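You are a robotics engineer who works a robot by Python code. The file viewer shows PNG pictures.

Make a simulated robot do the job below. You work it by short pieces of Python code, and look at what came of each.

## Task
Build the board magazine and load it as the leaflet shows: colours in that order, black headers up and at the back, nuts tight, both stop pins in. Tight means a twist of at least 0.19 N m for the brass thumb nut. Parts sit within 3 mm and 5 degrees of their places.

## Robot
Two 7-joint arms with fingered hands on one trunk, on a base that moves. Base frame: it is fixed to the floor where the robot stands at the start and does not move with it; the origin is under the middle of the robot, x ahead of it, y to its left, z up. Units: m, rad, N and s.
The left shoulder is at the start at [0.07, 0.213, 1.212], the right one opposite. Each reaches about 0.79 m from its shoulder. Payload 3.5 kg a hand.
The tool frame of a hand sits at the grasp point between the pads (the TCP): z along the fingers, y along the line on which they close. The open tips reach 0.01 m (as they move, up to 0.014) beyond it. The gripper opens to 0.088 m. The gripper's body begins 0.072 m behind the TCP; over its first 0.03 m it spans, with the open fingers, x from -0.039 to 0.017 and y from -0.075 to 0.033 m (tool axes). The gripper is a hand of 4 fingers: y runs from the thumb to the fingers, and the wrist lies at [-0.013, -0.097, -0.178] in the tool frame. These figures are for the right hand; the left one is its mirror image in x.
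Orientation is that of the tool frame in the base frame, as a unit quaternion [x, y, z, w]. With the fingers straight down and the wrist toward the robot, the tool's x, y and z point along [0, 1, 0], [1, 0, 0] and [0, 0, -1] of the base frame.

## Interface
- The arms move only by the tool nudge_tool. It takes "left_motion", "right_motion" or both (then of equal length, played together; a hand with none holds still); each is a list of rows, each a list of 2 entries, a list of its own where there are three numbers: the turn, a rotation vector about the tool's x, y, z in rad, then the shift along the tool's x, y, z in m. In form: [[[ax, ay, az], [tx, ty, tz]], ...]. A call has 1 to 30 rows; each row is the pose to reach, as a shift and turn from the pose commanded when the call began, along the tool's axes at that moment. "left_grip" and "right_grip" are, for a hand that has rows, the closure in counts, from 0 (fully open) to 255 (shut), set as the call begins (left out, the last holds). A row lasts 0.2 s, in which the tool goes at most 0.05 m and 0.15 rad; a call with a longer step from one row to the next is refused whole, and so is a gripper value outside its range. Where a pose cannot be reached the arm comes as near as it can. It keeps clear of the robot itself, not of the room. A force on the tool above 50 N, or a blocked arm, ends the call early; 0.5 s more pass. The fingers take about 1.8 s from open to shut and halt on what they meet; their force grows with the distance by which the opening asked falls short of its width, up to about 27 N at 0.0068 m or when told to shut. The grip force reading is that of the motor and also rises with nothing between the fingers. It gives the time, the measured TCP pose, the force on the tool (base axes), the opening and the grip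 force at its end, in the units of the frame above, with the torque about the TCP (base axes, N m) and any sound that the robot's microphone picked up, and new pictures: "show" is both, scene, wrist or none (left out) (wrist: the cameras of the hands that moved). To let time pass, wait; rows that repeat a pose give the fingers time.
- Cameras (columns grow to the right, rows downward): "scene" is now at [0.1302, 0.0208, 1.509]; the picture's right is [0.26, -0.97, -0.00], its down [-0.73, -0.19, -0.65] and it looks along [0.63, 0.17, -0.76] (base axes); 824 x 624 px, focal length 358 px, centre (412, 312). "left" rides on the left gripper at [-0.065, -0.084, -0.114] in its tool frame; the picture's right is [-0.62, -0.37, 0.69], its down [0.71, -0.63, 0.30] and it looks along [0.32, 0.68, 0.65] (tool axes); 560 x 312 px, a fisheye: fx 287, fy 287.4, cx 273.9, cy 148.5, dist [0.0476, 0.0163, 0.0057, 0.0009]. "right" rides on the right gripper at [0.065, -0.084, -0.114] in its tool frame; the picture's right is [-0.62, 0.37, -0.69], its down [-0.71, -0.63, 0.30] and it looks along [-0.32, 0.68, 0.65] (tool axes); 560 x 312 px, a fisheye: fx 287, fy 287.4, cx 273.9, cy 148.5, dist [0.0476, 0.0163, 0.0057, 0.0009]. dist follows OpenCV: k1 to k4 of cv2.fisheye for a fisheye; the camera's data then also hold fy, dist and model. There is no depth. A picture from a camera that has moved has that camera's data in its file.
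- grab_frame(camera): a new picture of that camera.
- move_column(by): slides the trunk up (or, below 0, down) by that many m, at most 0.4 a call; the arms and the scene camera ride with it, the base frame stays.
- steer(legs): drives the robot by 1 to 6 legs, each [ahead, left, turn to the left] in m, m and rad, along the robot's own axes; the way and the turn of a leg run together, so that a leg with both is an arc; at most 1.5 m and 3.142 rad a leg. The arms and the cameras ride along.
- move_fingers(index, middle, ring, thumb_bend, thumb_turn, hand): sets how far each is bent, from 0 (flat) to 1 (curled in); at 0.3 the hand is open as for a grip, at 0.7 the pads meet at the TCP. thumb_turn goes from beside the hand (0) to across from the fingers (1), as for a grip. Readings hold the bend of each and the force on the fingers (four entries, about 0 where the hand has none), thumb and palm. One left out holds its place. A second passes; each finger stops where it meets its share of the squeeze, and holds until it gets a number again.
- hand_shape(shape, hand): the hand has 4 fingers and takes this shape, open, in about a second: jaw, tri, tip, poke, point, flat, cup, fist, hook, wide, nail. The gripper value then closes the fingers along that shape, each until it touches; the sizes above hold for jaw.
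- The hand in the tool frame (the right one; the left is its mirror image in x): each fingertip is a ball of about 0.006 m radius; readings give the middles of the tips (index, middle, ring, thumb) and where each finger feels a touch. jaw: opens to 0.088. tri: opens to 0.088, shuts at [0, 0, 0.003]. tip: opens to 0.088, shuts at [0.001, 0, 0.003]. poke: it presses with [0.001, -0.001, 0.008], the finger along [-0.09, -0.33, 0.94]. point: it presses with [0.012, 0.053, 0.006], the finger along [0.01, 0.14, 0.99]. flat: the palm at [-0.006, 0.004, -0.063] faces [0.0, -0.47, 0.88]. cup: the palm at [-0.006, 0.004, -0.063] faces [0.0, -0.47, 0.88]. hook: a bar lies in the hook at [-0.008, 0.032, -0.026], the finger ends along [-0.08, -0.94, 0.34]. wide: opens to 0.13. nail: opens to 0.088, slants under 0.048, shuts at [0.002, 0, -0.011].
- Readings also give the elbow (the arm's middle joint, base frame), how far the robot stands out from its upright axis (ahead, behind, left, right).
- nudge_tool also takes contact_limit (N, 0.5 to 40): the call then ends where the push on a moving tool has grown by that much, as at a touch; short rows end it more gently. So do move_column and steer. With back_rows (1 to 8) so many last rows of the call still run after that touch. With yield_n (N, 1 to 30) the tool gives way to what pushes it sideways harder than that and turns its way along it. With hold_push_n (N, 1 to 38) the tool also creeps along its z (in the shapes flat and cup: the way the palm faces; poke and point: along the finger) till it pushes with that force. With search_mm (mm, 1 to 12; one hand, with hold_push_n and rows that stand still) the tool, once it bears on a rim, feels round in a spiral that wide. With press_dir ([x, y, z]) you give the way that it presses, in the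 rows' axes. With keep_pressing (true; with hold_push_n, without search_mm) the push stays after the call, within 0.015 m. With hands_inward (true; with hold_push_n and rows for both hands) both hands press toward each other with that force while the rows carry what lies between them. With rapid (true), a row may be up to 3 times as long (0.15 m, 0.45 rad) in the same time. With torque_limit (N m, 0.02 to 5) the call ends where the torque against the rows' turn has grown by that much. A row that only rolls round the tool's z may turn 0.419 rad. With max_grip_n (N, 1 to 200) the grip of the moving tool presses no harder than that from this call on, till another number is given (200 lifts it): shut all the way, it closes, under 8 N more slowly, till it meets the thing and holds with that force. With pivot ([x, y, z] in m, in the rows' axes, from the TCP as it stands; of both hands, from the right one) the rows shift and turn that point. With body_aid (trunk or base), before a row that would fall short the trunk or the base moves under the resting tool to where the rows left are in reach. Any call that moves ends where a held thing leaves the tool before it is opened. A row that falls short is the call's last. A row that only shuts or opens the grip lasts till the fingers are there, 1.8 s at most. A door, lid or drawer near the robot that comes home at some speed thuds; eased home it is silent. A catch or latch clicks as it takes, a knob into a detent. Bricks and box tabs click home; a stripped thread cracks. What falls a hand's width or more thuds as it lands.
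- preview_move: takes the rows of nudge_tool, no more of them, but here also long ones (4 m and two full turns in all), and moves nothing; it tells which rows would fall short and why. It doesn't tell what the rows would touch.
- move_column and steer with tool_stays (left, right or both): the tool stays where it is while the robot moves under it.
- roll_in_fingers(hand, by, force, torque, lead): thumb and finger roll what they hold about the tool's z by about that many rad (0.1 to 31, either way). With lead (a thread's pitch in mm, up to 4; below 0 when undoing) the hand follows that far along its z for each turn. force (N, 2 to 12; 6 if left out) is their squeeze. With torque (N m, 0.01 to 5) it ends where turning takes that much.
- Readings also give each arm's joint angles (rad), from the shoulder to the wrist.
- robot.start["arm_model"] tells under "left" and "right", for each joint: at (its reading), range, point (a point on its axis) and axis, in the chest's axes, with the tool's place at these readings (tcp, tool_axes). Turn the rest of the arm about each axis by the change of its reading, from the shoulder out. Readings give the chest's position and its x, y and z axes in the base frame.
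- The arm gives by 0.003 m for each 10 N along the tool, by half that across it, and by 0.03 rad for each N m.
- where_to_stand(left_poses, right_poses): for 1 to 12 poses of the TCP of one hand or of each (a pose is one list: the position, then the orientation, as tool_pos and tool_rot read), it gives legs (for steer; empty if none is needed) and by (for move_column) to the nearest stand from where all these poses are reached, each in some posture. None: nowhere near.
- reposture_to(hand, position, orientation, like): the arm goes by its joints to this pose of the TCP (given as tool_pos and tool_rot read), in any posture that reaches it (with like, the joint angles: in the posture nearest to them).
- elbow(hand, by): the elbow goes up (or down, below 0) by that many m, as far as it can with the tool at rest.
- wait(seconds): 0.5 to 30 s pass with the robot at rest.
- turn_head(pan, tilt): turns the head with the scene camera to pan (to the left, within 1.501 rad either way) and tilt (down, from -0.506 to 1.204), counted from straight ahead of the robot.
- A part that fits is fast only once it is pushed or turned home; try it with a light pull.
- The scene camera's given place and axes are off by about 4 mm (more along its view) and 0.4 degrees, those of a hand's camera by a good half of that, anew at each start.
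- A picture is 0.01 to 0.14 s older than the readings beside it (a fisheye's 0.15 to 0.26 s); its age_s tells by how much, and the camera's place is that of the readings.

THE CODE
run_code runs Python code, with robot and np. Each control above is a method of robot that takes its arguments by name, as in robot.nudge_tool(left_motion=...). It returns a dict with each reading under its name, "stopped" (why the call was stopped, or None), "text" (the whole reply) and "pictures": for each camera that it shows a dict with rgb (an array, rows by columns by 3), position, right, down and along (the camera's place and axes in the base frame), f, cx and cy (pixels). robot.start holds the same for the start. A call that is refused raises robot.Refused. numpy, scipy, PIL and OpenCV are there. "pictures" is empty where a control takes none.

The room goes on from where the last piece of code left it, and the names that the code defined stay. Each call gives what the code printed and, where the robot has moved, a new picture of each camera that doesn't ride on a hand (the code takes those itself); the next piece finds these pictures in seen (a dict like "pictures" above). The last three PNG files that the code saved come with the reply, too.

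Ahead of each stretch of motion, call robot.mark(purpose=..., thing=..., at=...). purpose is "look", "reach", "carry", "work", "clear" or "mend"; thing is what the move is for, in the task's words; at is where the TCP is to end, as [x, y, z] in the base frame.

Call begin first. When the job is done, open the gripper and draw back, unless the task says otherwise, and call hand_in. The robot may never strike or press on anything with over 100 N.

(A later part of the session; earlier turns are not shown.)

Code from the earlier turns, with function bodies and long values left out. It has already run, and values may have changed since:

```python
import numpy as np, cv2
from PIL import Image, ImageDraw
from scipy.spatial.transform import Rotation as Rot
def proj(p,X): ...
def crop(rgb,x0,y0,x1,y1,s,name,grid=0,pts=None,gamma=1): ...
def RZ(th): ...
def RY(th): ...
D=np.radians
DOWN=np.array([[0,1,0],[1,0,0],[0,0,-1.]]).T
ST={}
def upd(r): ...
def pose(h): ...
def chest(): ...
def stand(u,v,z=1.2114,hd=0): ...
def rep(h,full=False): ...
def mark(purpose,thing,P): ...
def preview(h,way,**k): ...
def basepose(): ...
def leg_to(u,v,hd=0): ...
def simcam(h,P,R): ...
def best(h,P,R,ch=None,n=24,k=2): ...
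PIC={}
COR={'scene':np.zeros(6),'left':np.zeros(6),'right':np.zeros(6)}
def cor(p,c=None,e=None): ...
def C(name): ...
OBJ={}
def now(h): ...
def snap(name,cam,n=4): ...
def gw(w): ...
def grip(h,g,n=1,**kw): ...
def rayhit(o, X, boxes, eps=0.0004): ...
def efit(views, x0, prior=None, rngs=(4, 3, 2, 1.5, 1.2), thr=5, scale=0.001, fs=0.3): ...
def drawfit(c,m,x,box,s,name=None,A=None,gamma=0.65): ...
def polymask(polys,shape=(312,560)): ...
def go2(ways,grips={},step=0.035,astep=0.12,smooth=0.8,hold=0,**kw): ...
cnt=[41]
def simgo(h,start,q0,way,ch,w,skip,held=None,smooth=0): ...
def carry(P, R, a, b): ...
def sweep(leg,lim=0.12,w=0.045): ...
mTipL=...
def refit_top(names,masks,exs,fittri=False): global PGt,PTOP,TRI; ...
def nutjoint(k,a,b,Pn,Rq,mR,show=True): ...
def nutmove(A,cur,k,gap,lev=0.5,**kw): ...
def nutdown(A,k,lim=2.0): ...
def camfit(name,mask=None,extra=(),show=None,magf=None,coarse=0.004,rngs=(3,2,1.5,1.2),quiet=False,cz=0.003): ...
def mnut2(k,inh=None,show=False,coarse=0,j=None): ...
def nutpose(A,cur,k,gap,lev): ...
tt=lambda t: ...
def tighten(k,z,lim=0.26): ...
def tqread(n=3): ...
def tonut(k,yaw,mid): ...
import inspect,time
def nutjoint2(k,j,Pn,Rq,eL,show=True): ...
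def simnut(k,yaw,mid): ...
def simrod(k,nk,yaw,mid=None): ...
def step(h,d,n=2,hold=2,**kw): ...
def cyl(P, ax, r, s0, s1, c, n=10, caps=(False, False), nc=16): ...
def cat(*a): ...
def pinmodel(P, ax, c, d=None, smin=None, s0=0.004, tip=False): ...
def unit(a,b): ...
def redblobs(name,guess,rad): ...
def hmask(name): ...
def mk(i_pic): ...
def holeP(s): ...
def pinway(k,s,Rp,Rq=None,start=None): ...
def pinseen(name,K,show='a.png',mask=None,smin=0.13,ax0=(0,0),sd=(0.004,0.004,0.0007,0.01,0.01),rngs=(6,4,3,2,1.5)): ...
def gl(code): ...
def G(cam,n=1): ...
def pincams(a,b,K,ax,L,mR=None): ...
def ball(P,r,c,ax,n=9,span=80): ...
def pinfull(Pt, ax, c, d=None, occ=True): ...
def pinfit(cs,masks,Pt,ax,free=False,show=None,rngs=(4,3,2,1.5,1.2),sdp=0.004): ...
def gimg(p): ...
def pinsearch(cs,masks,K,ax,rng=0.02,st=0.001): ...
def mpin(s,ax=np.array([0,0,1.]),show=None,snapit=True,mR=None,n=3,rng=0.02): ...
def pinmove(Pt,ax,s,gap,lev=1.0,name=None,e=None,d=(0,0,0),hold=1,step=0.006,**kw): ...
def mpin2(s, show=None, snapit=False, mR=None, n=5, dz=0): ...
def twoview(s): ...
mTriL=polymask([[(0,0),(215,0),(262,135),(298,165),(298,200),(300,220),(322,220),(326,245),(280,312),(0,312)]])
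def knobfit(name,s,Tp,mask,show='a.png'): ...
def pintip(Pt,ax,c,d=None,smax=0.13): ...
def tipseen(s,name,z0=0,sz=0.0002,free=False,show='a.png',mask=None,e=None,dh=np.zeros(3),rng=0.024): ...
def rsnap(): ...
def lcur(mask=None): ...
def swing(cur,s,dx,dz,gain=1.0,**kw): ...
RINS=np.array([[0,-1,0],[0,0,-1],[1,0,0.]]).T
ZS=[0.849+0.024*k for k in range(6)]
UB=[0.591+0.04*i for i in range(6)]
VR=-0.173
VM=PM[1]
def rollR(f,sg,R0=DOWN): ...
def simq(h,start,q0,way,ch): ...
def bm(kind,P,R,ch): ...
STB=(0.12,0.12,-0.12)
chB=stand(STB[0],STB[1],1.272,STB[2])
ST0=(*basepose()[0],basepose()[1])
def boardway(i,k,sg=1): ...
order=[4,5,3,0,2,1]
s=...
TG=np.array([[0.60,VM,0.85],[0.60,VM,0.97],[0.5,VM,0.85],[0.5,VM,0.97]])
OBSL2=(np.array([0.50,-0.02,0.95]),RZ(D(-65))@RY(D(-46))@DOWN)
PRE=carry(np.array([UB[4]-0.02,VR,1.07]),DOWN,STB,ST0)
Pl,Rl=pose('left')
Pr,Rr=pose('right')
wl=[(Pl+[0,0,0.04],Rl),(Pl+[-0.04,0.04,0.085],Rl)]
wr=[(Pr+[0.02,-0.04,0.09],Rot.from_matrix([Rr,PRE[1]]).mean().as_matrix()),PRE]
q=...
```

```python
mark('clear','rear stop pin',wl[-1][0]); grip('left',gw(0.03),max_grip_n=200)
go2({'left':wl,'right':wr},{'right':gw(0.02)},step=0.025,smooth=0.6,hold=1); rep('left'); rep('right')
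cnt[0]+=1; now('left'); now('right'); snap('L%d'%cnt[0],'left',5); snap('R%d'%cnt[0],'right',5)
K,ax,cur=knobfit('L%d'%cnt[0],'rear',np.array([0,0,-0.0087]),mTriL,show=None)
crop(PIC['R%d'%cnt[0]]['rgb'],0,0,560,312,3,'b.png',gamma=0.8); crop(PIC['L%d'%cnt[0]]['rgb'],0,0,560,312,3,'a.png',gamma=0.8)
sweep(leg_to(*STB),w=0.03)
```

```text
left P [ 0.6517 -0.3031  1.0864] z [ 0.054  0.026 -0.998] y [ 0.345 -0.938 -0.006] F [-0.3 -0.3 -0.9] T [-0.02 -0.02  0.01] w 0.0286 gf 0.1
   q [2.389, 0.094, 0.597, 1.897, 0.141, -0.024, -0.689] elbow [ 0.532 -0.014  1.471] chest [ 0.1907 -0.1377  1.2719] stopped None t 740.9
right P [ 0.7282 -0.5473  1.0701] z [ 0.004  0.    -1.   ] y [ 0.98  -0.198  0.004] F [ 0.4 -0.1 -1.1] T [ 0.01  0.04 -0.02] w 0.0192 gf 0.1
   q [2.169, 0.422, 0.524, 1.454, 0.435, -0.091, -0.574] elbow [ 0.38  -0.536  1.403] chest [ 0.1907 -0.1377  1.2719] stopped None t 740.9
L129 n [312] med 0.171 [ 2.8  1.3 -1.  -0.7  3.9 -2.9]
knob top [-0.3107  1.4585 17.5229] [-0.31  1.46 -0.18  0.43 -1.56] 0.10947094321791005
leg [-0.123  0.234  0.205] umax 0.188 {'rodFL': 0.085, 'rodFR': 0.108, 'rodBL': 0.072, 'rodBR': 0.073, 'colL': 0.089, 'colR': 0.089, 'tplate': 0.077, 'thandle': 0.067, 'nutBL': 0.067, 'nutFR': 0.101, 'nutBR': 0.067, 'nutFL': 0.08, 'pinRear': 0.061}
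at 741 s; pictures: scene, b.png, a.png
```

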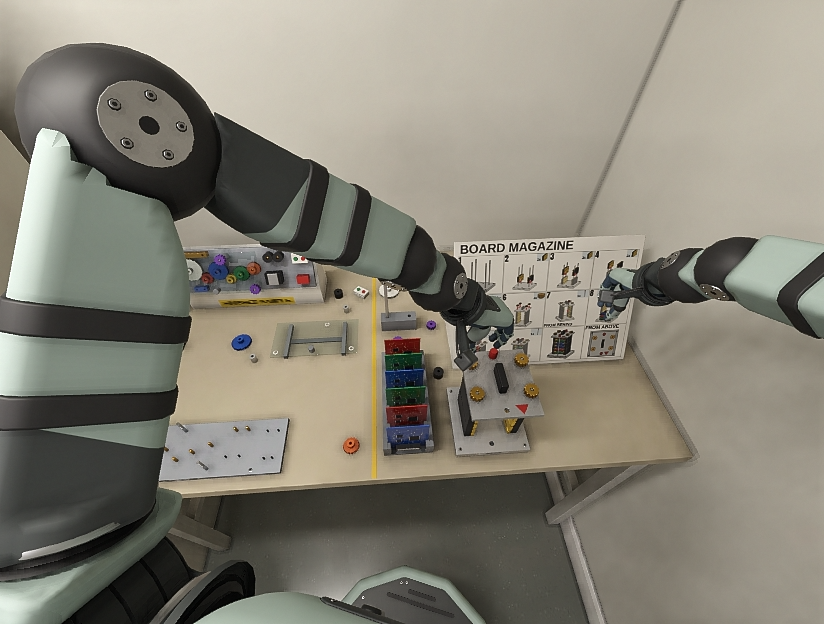

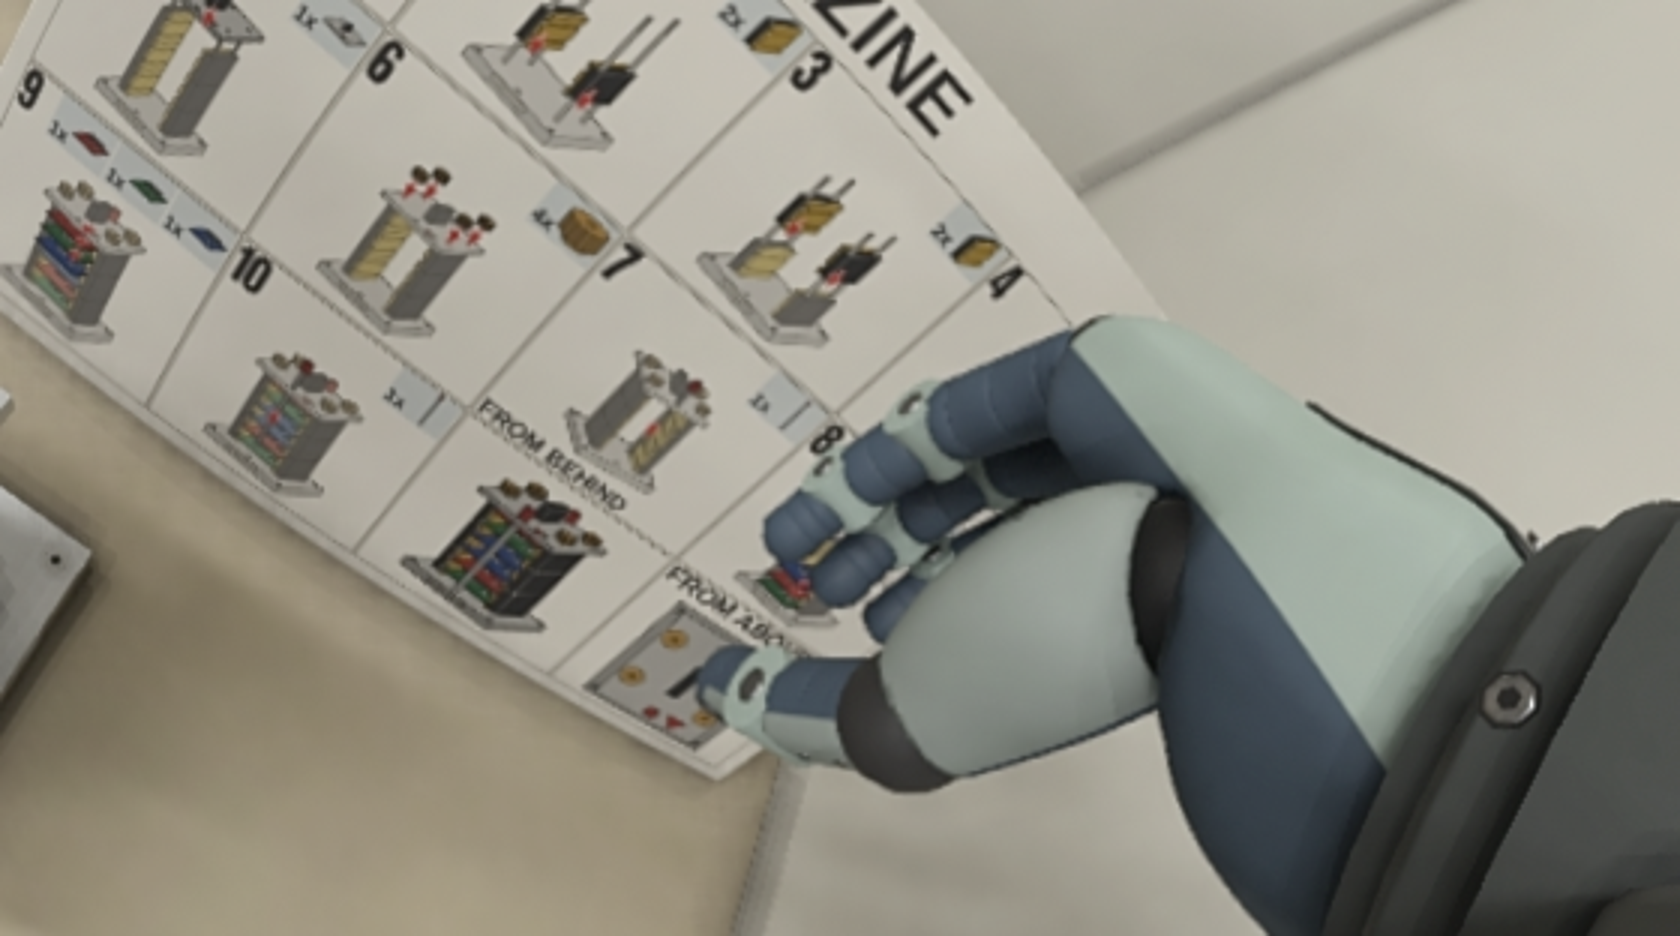

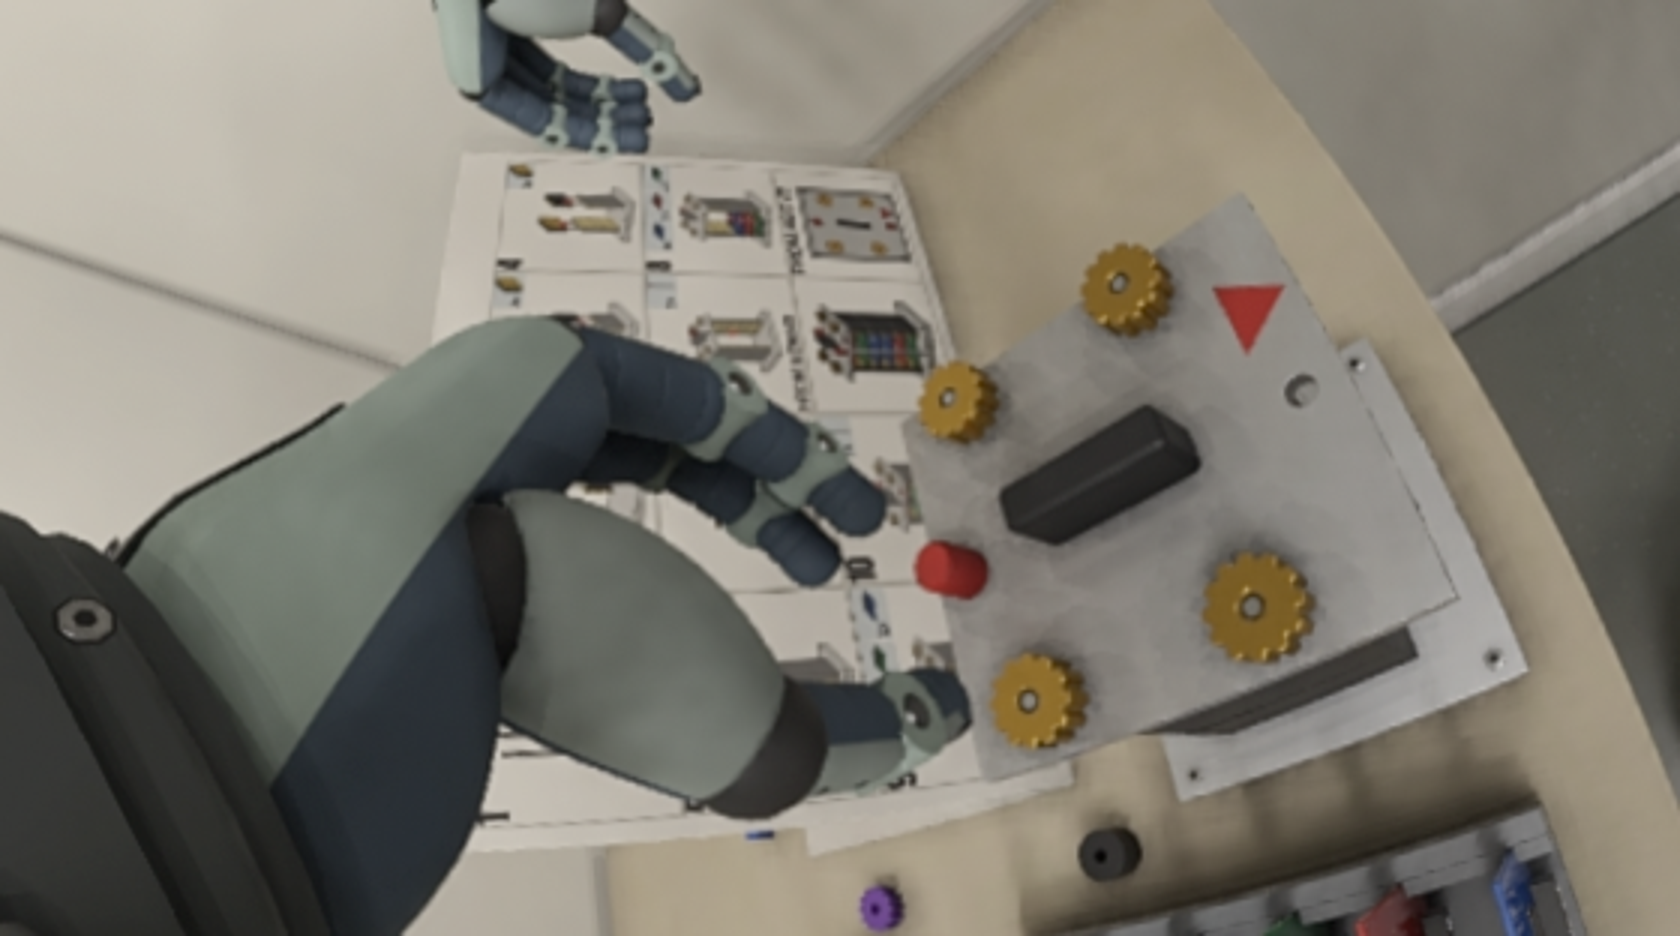

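```python
mark('reach','green board',np.array([UB[4]-0.02,VR,1.07]))
upd(robot.steer(legs=[leg_to(*STB)])); print(ST.get('stopped'),basepose())
upd(robot.turn_head(pan=-0.5,tilt=0.85)); rep('right'); rep('left')
cnt[0]+=1; now('left'); now('right'); snap('L%d'%cnt[0],'left',5); snap('R%d'%cnt[0],'right',6); snap('S%d'%cnt[0],'scene',4)
crop(PIC['R%d'%cnt[0]]['rgb'],0,0,560,312,3,'b.png',gamma=0.8); print(cnt)
```

```text
None (array([0.1222, 0.1338]), np.float64(-0.12755650890285455))
right P [ 0.735  -0.1658  1.0693] z [ 0.004  0.001 -1.   ] y [ 1.    -0.002  0.004] F [-0.  -0.1  0. ] T [ 0.01 -0.01 -0.01] w 0.0192 gf 0.0
   q [2.169, 0.421, 0.524, 1.452, 0.436, -0.091, -0.571] elbow [ 0.393 -0.227  1.406] chest [0.1288 0.1292 1.2719] stopped None t 744.8
left P [0.6136 0.0584 1.0865] z [ 0.047  0.037 -0.998] y [ 0.523 -0.852 -0.007] F [-0.2  0.1  0.1] T [0.03 0.02 0.02] w 0.0286 gf 0.1
   q [2.389, 0.094, 0.597, 1.897, 0.141, -0.026, -0.691] elbow [0.439 0.319 1.474] chest [0.1288 0.1292 1.2719] stopped None t 744.8
[130]
at 745 s; pictures: scene, b.png
```

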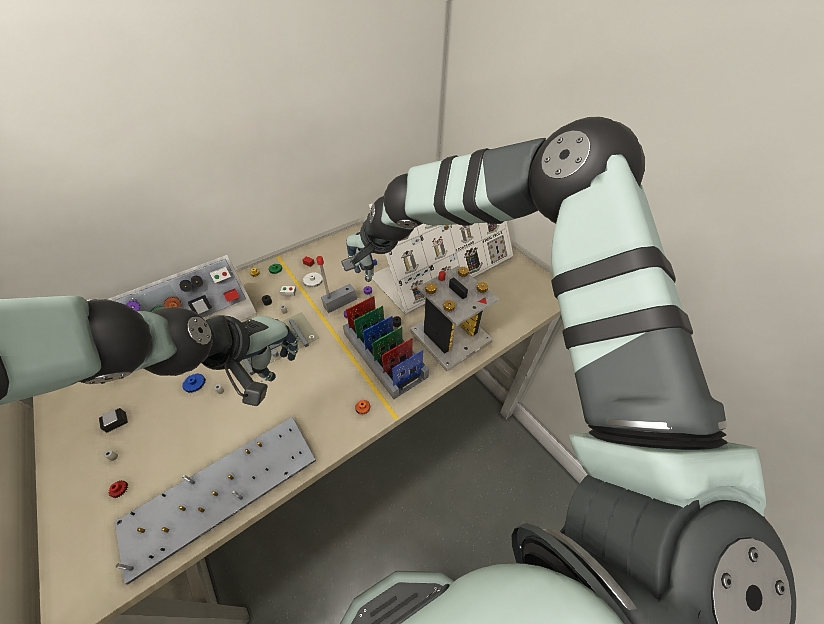

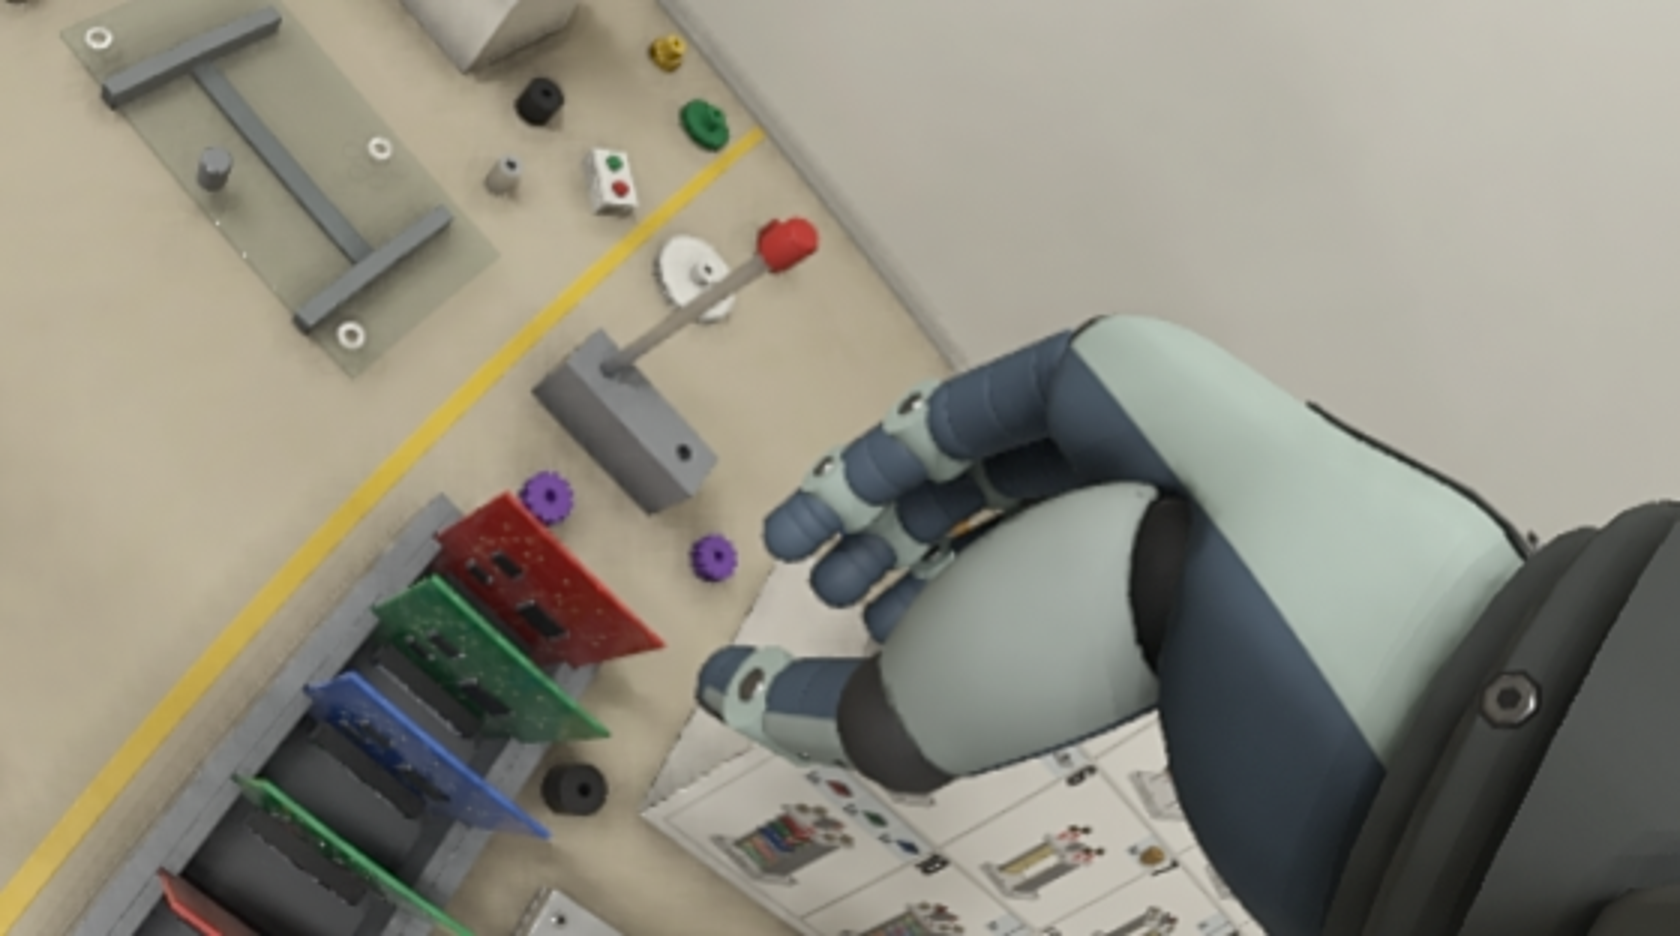

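```python
def boxsil(lo,hi,o,ds=0.004,margin=0.0015):
    lo=np.array(lo,float); hi=np.array(hi,float); X=[];T=[]; b=(lo,hi)
    vis=lambda a,s: (o[a]-b[s][a])*(1 if s else -1)>0
    for a in range(3):
        j,k=[(1,2),(0,2),(0,1)][a]; Ln=hi[a]-lo[a]
        if Ln<0.004: continue
        for sj in(0,1):
            for sk in(0,1):
                if vis(j,sj)!=vis(k,sk):
                    n=max(2,int(Ln/ds)); p=np.zeros((n,3)); p[:,a]=np.linspace(lo[a]+margin,hi[a]-margin,n); p[:,j]=b[sj][j]; p[:,k]=b[sk][k]; X.append(p); T.append(np.tile(np.eye(3)[a],(n,1)))
    return (np.vstack(X),np.vstack(T)) if X else (np.zeros((0,3)),np.zeros((0,3)))
BD=dict(w=0.04,t=0.001,L=0.1); BPARTS=[]
def boardmodel(P,R,c,d=None,parts=None,occ=None,o=None):
    # origin: middle of the trailing edge; z toward the header; the parts lie on the -y face
    d=d or BD; parts=BPARTS if parts is None else parts; o=R.T@(c['position']-P) if o is None else o
    bx=[((-d['w'],-d['t'],0),(d['w'],d['t'],d['L']))]+[((a[0],-d['t']-a[4],a[2]),(a[1],-d['t'],a[3])) for a in parts]
    S=[boxsil(*b,o,0.003 if i==0 else 0.0035) for i,b in enumerate(bx)]; X=np.vstack([s[0] for s in S]); T=np.vstack([s[1] for s in S])
    V=~rayhit(o,X,bx,0.0002); X=X@R.T+P
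    if occ is not None: V&=~occ(c,X)
    return X,T@R.T,V
RACKB=[((0.565,-0.137,0.82),(0.82,-0.121,0.866)),((0.565,-0.225,0.82),(0.82,-0.209,0.866))]
BP={i:(np.array([UB[i],VR,0.929]),DOWN.copy()) for i in range(6)}
def rackocc(i,e=np.zeros(3)):
    bxs=[(BP[j][0]+e+[-0.002,-0.041,-0.1],BP[j][0]+e+[0.002,0.041,0.001]) for j in BP if j!=i]+[(np.array(a)+e,np.array(b)+e) for a,b in RACKB]
    return lambda c,X: rayhit(c['position'],X,bxs,0)
def showboards(name,cam=None,box=(0,0,560,312),sc=3,f='a.png'):
    c=cam or C(name); m=lambda x,c: cat(*[boardmodel(*BP[i],c,occ=rackocc(i)) for i in BP]); drawfit(c,m,np.zeros(1),box,sc,f)
showboards('R130',box=(20,140,260,312),sc=6); showboards('L77',box=(290,50,530,290),sc=4,f='b.png'); showboards('R11',box=(240,10,430,150),sc=6,f='c.png')
```

```text
at 745 s; pictures: a.png, b.png, c.png
```

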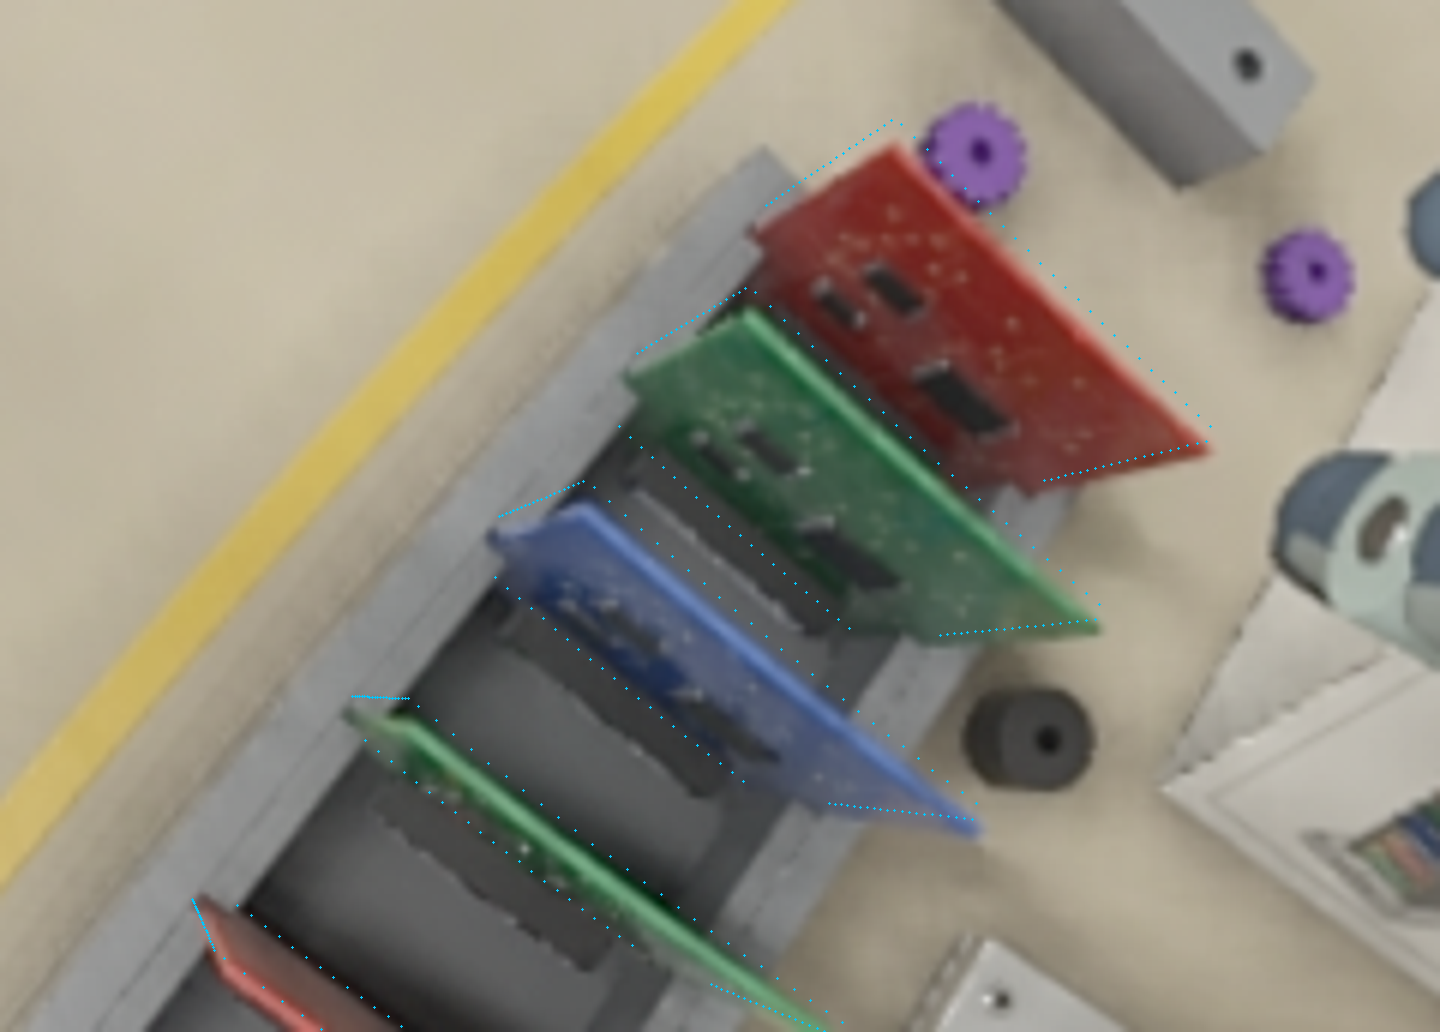

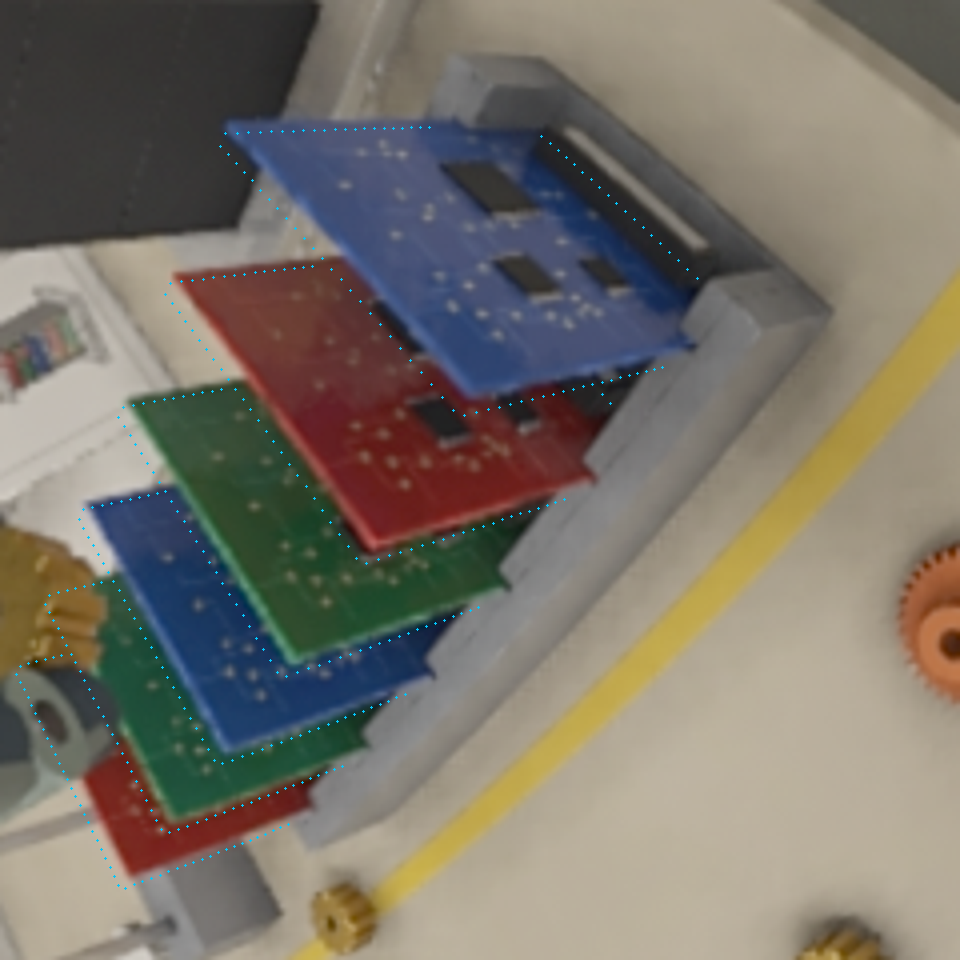

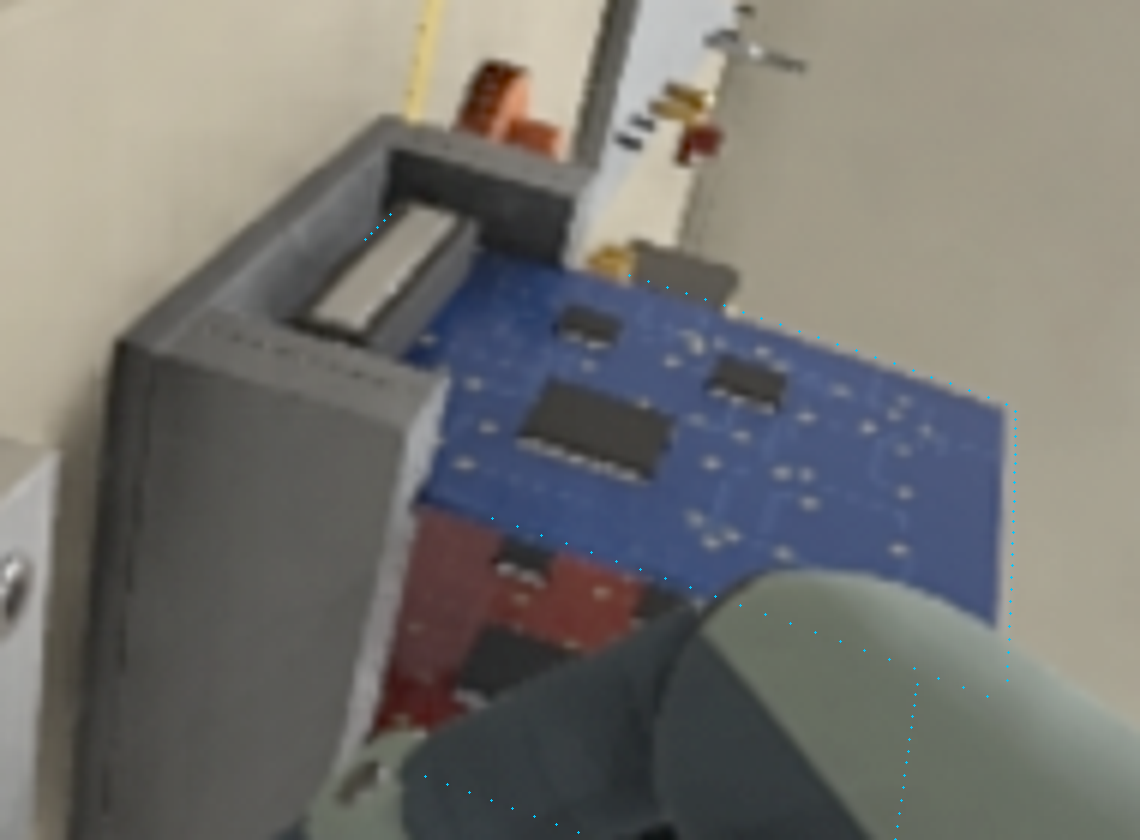

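```python
nmz=['R130','L77','R11','R10','Ln2a','Ln1a','Sb']
mRfull=polymask([[(560,312),(560,150),(400,100),(360,100),(300,120),(250,165),(225,215),(225,245),(300,312)]]); mR10=polymask([[(560,312),(560,150),(400,100),(360,100),(290,125),(255,165),(230,155),(205,178),(205,312)]])
mL77=polymask([[(0,0),(0,312),(280,312),(325,240),(320,185),(290,175),(185,100),(130,0)]])
mks=[mRfull,mL77,mR10,mR10,mTipL,mTipL,None]
BP0={i:(np.array([UB[i]-0.003,VR-0.001,0.928]),DOWN.copy()) for i in range(6)}
def allb(x):
    return {i:(BP0[i][0]+[x[5*i],x[5*i+1],x[30]],Rot.from_rotvec(x[5*i+2:5*i+5]).as_matrix()@DOWN) for i in range(6)}
def mkb(j):
    def m(x,c):
        B=allb(x); d=dict(w=0.04+x[31],t=0.001+x[32],L=0.062); o=[]
        for i in B:
            X,T,V=boardmodel(*B[i],c,d,[]); V&=(X[:,2]>0.8685)
            for jj in B:
                if jj!=i and abs(jj-i)<=2: V&=~rayhit(B[jj][1].T@(c['position']-B[jj][0]),(X-B[jj][0])@B[jj][1],[((-0.0415,-0.002,-0.0015),(0.0415,0.002,0.1))],0)
            o.append((X,T,V))
        return cat(*o)
    return m
camz=[(lambda x,j=j,n=n: cor(PIC[n],COR[PIC[n]['cam']],x[33+6*j:39+6*j])) for j,n in enumerate(nmz)]
x0=np.zeros(33+6*len(nmz)); sd=np.r_[[0.003,0.003,0.01,0.015,0.012]*6,0.003,0.001,0.0003,[0.0003]*3,[0.003]*3,np.tile([0.004,0.004,0.002,0.004,0.004,0.004],len(nmz)-1)]
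for j in range(1,len(nmz)): x0[33+6*j:36+6*j]=[-0.001,-0.001,0]
t0=time.time(); x,info=efit([(camz[j],mkb(j),mks[j],1) for j in range(len(nmz))],x0,prior=lambda x:x/sd,rngs=(4,3,2,1.5,1.2),thr=3); print(time.time()-t0)
print(info['n'],info['med']); print((x[:30].reshape(6,5)*1000).round(1),(x[30:33]*1000).round(2)); print((x[33:].reshape(-1,6)*1000).round(1))
drawfit(camz[0](x),mkb(0),x,(20,140,260,312),6,'a.png',info['A'][0]); drawfit(camz[1](x),mkb(1),x,(290,50,530,290),4,'b.png',info['A'][1]); XB=x.copy()
```

```text
118.19585108757019
[245, 270, 39, 267, 118, 38, 379] 0.1301573170459186
[[  1.4  -1.   -0.1  -6.3   2. ]
 [  1.2  -0.8   1.3  -6.6   2.2]
 [  1.2  -0.6  -3.5  -3.7  -1.5]
 [  1.2  -0.5  -4.8  -3.4  -0.8]
 [  1.1  -0.7   6.1  -6.    1.2]
 [ -0.8  -0.4   1.9 -10.4  25.8]] [ 0.54 -0.28 -0.15]
[[-0.   0.1  0.1  1.8 -0.9 -1. ]
 [ 0.9 -1.   0.2 -6.1 -0.2  3.3]
 [-1.4  0.9  1.2  1.5  1.5 -0.1]
 [-2.6 -1.7 -1.6 19.6 -6.3 -1.3]
 [ 0.4  2.4  0.  -5.2 -0.1 -2.2]
 [-0.8 -4.3 -3.6  0.7 -0.2 -0.3]
 [-1.4  0.3 -2.3 -1.5 -2.2  1.1]]
at 745 s; pictures: a.png, b.png
```

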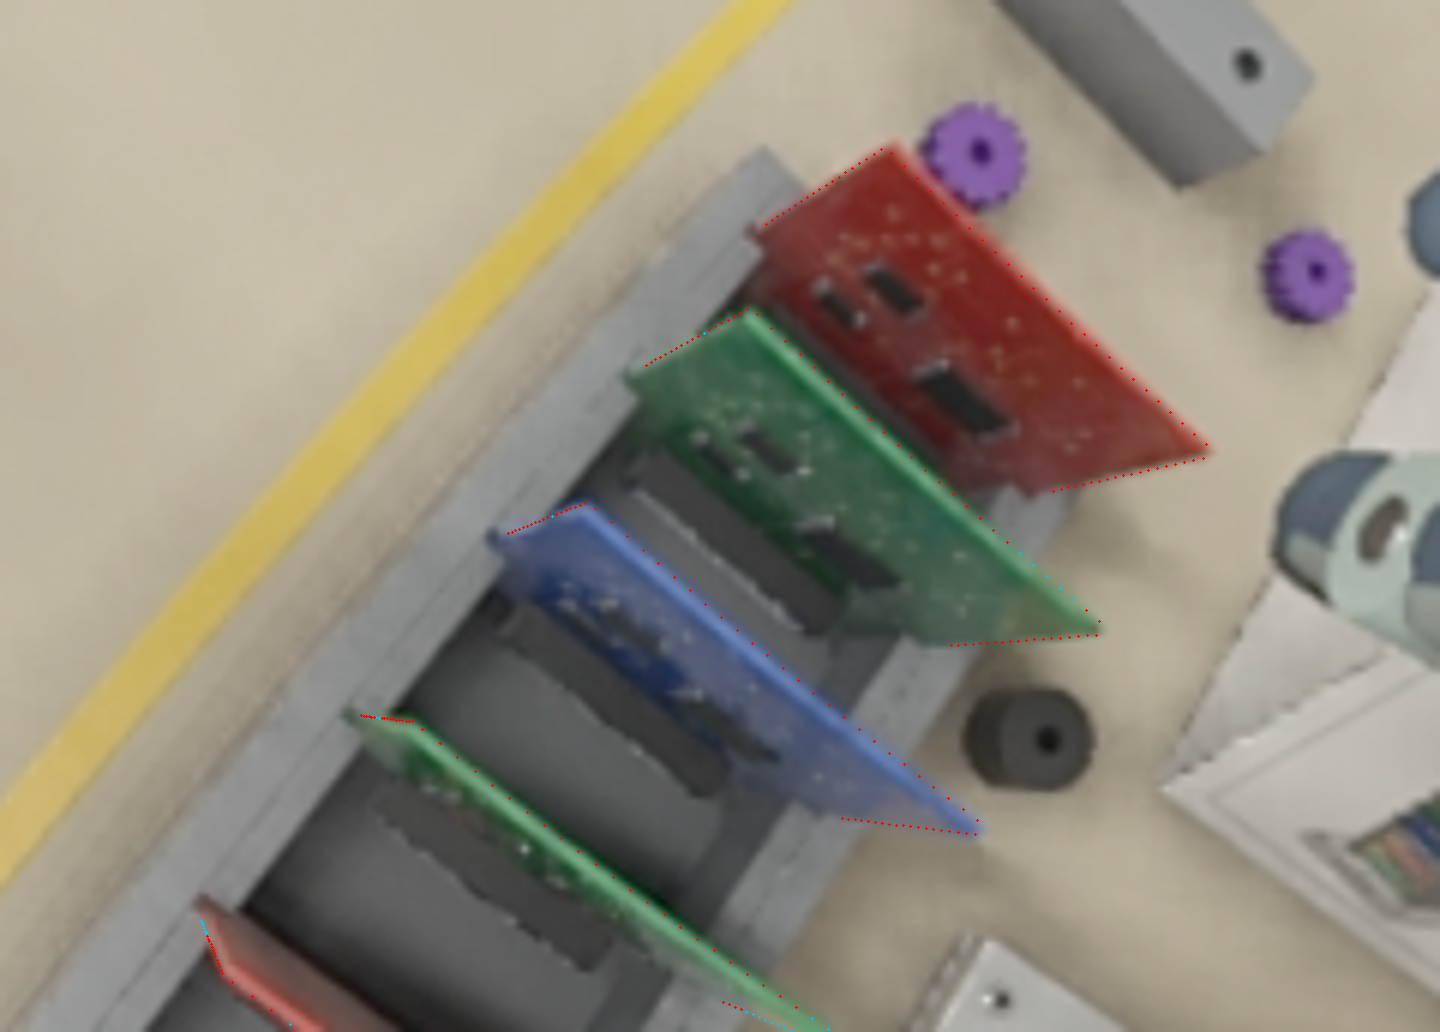

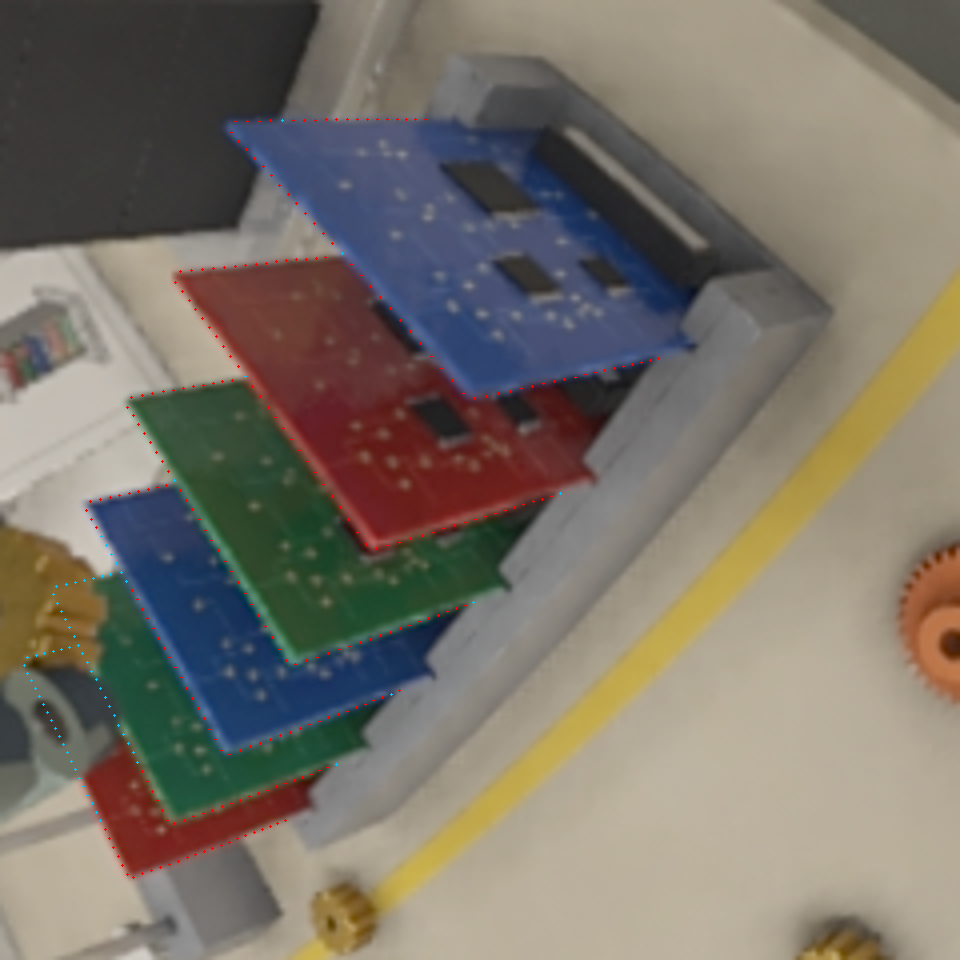

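```python
BP=allb(XB); BD=dict(w=0.0398,t=0.00085,L=0.1)
def unwarp(c,P,R,y,sc=8):
    xs=np.arange(-0.05,0.05,0.001/sc); zs=np.arange(-0.005,0.11,0.001/sc); Xg,Zg=np.meshgrid(xs,zs); W=np.c_[Xg.ravel(),np.full(Xg.size,y),Zg.ravel()]@R.T+P
    uv=proj(c,W).astype(np.float32); im=cv2.remap(c['rgb'],uv[:,0].reshape(Xg.shape),uv[:,1].reshape(Xg.shape),cv2.INTER_CUBIC); im=(255*(im/255.)**0.75).astype(np.uint8)
    for a in range(-40,41,10):
        for b in range(0,101,10): cv2.circle(im,((a+50)*sc,(b+5)*sc),2,(255,255,0),-1)
    return im
Image.fromarray(np.hstack([unwarp(camz[1](XB),*BP[0],-0.003),unwarp(camz[2](XB),*BP[0],-0.003)])).save('a.png')
Image.fromarray(np.hstack([unwarp(camz[1](XB),*BP[0],-0.010),unwarp(camz[2](XB),*BP[0],-0.010)])).save('b.png')
```

```text
at 745 s; pictures: a.png, b.png
```

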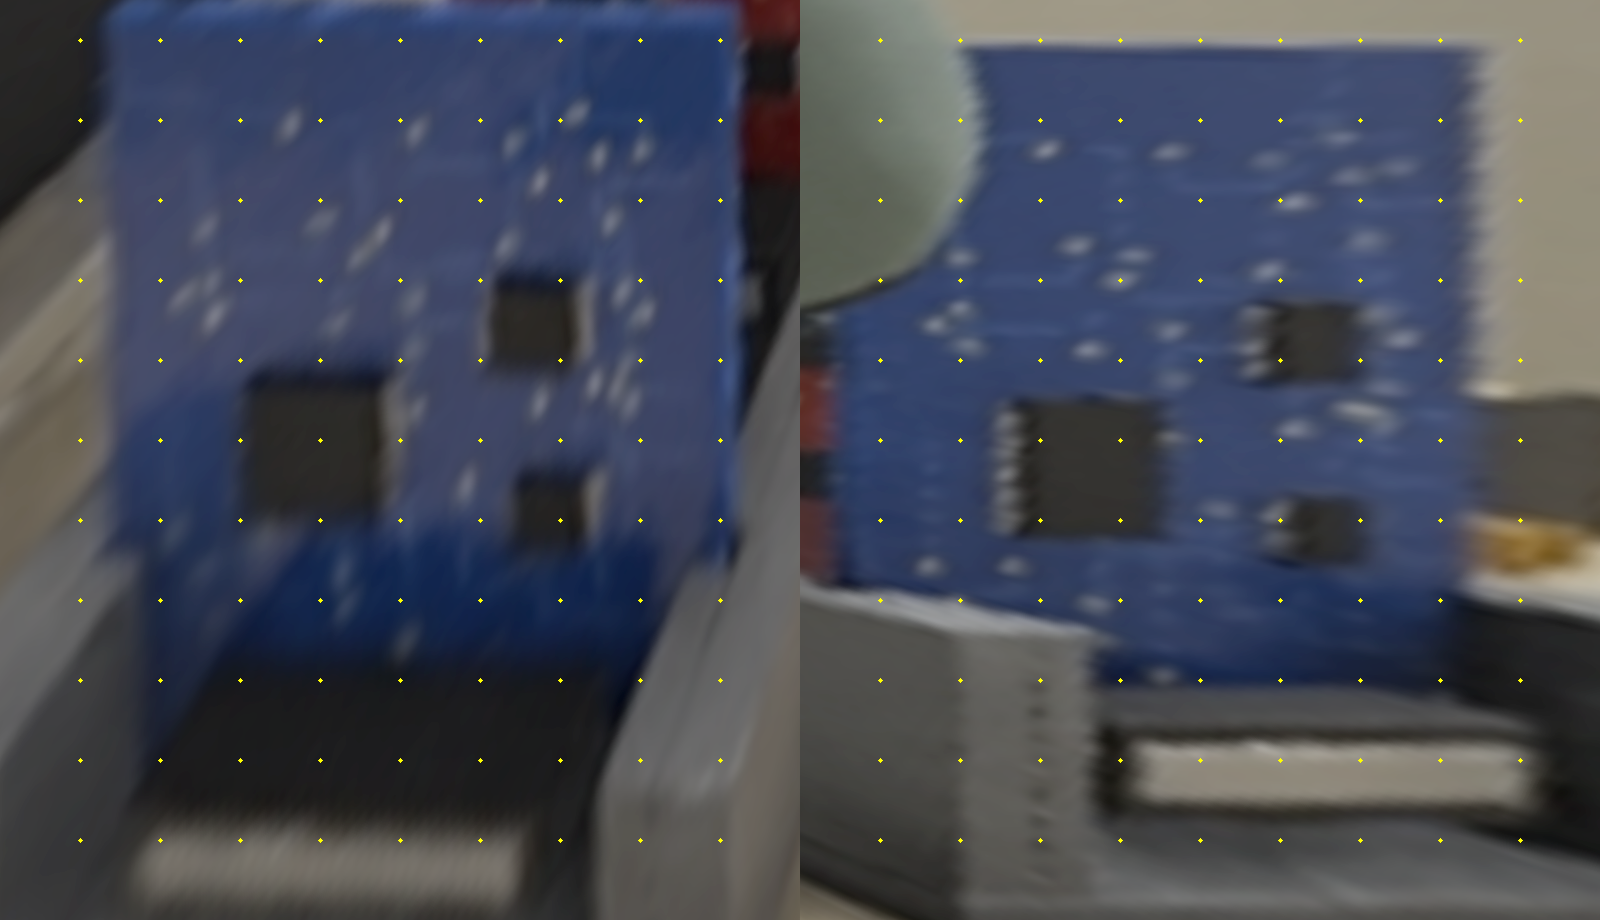

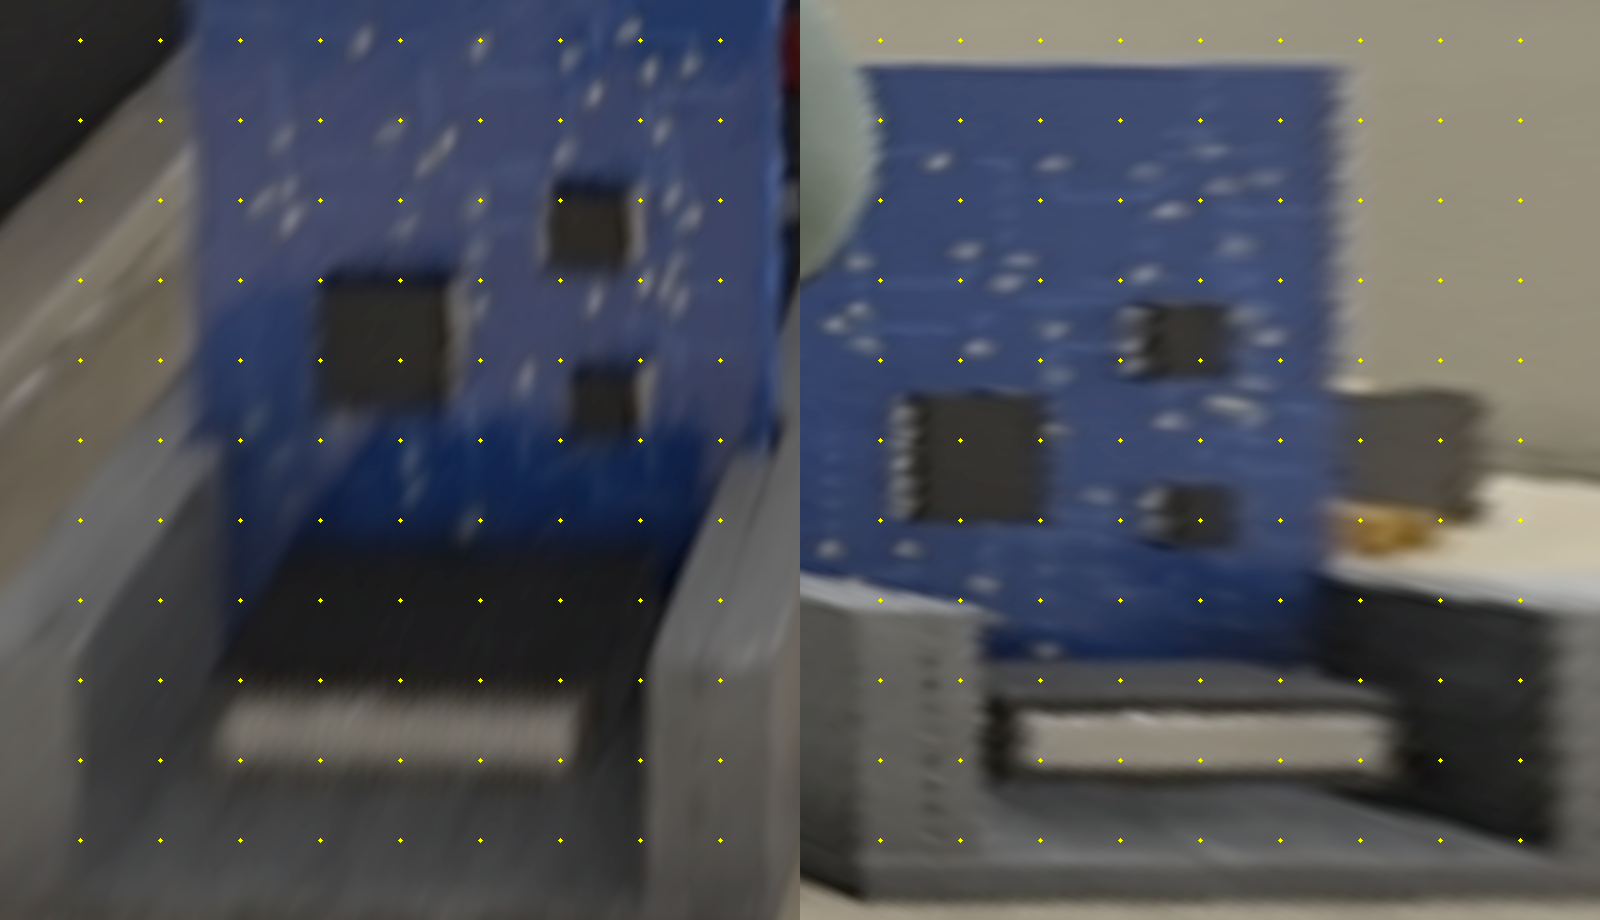

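```python
BPARTS=[(-0.020,-0.004,0.044,0.061,0.0022),(0.0105,0.021,0.032,0.042,0.002),(0.013,0.021,0.056,0.0645,0.002),(-0.025,0.025,0.082,0.093,0.009)]
for i in BP: OBJ['board%d'%i]=('box',BP[i][0]+[0,0,-0.05],np.array([0.001,0.04,0.05]),np.eye(3))
GD=0.011
def gpose(i): P,R=BP[i]; return P+R@np.array([0,0,GD]),R
Pg,Rg=gpose(4); Pl,Rl=pose('left')
wr=[(Pg+[0,0,0.08],Rg),(Pg+[0,0,0.03],Rg)]; wl=[((Pl+OBSL2[0])/2+[-0.02,0.02,0.01],Rot.from_matrix([Rl,OBSL2[1]]).mean().as_matrix()),OBSL2]
for h,w,wd,sk in(('left',wl,0.03,[]),('right',wr+[(Pg,Rg)],0.019,['board4'])):
    q,me,mm,res,pts=simgo(h,pose(h),ST[h+'_joint angles'],w,chest(),wd,sk,smooth=0.6); print(h,q.round(2),me,mm,pts[3].round(2),{a:b for a,b in res.items() if b[0]<0.06},preview(h,w)[:30])
s,w=boardway(4,0); print(preview('right',wr+[(Pg,Rg)]+w))
```

```text
left [ 1.32  0.2   0.53  1.86 -1.18  0.5  -2.07] 0.0002 0.29 [0.5  0.34 1.18] {} every row is in reach
left fin
right [ 1.74  0.35  0.51  1.16  0.22  0.01 -0.63] 0.0 0.76 [ 0.44 -0.21  1.29] {'board3': (0.012, 1.0, [0.0, -0.02, -0.02]), 'board5': (0.004, 1.0, [-0.02, 0.03, -0.02]), 'board2': (0.05, 1.0, [0.0, -0.02, -0.03]), 'rack': (0.059, 1.0, [-0.02, 0.02, 0.0])} every row is in reach
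right fi
every row is in reach
right fingertips at the last pose, as now bent (base frame): [[0.644, -0.137, 0.832], [0.638, -0.124, 0.832], [0.631, -0.112, 0.831], [0.642, -0.133, 0.865]]
at 745 s; pictures: scene
```

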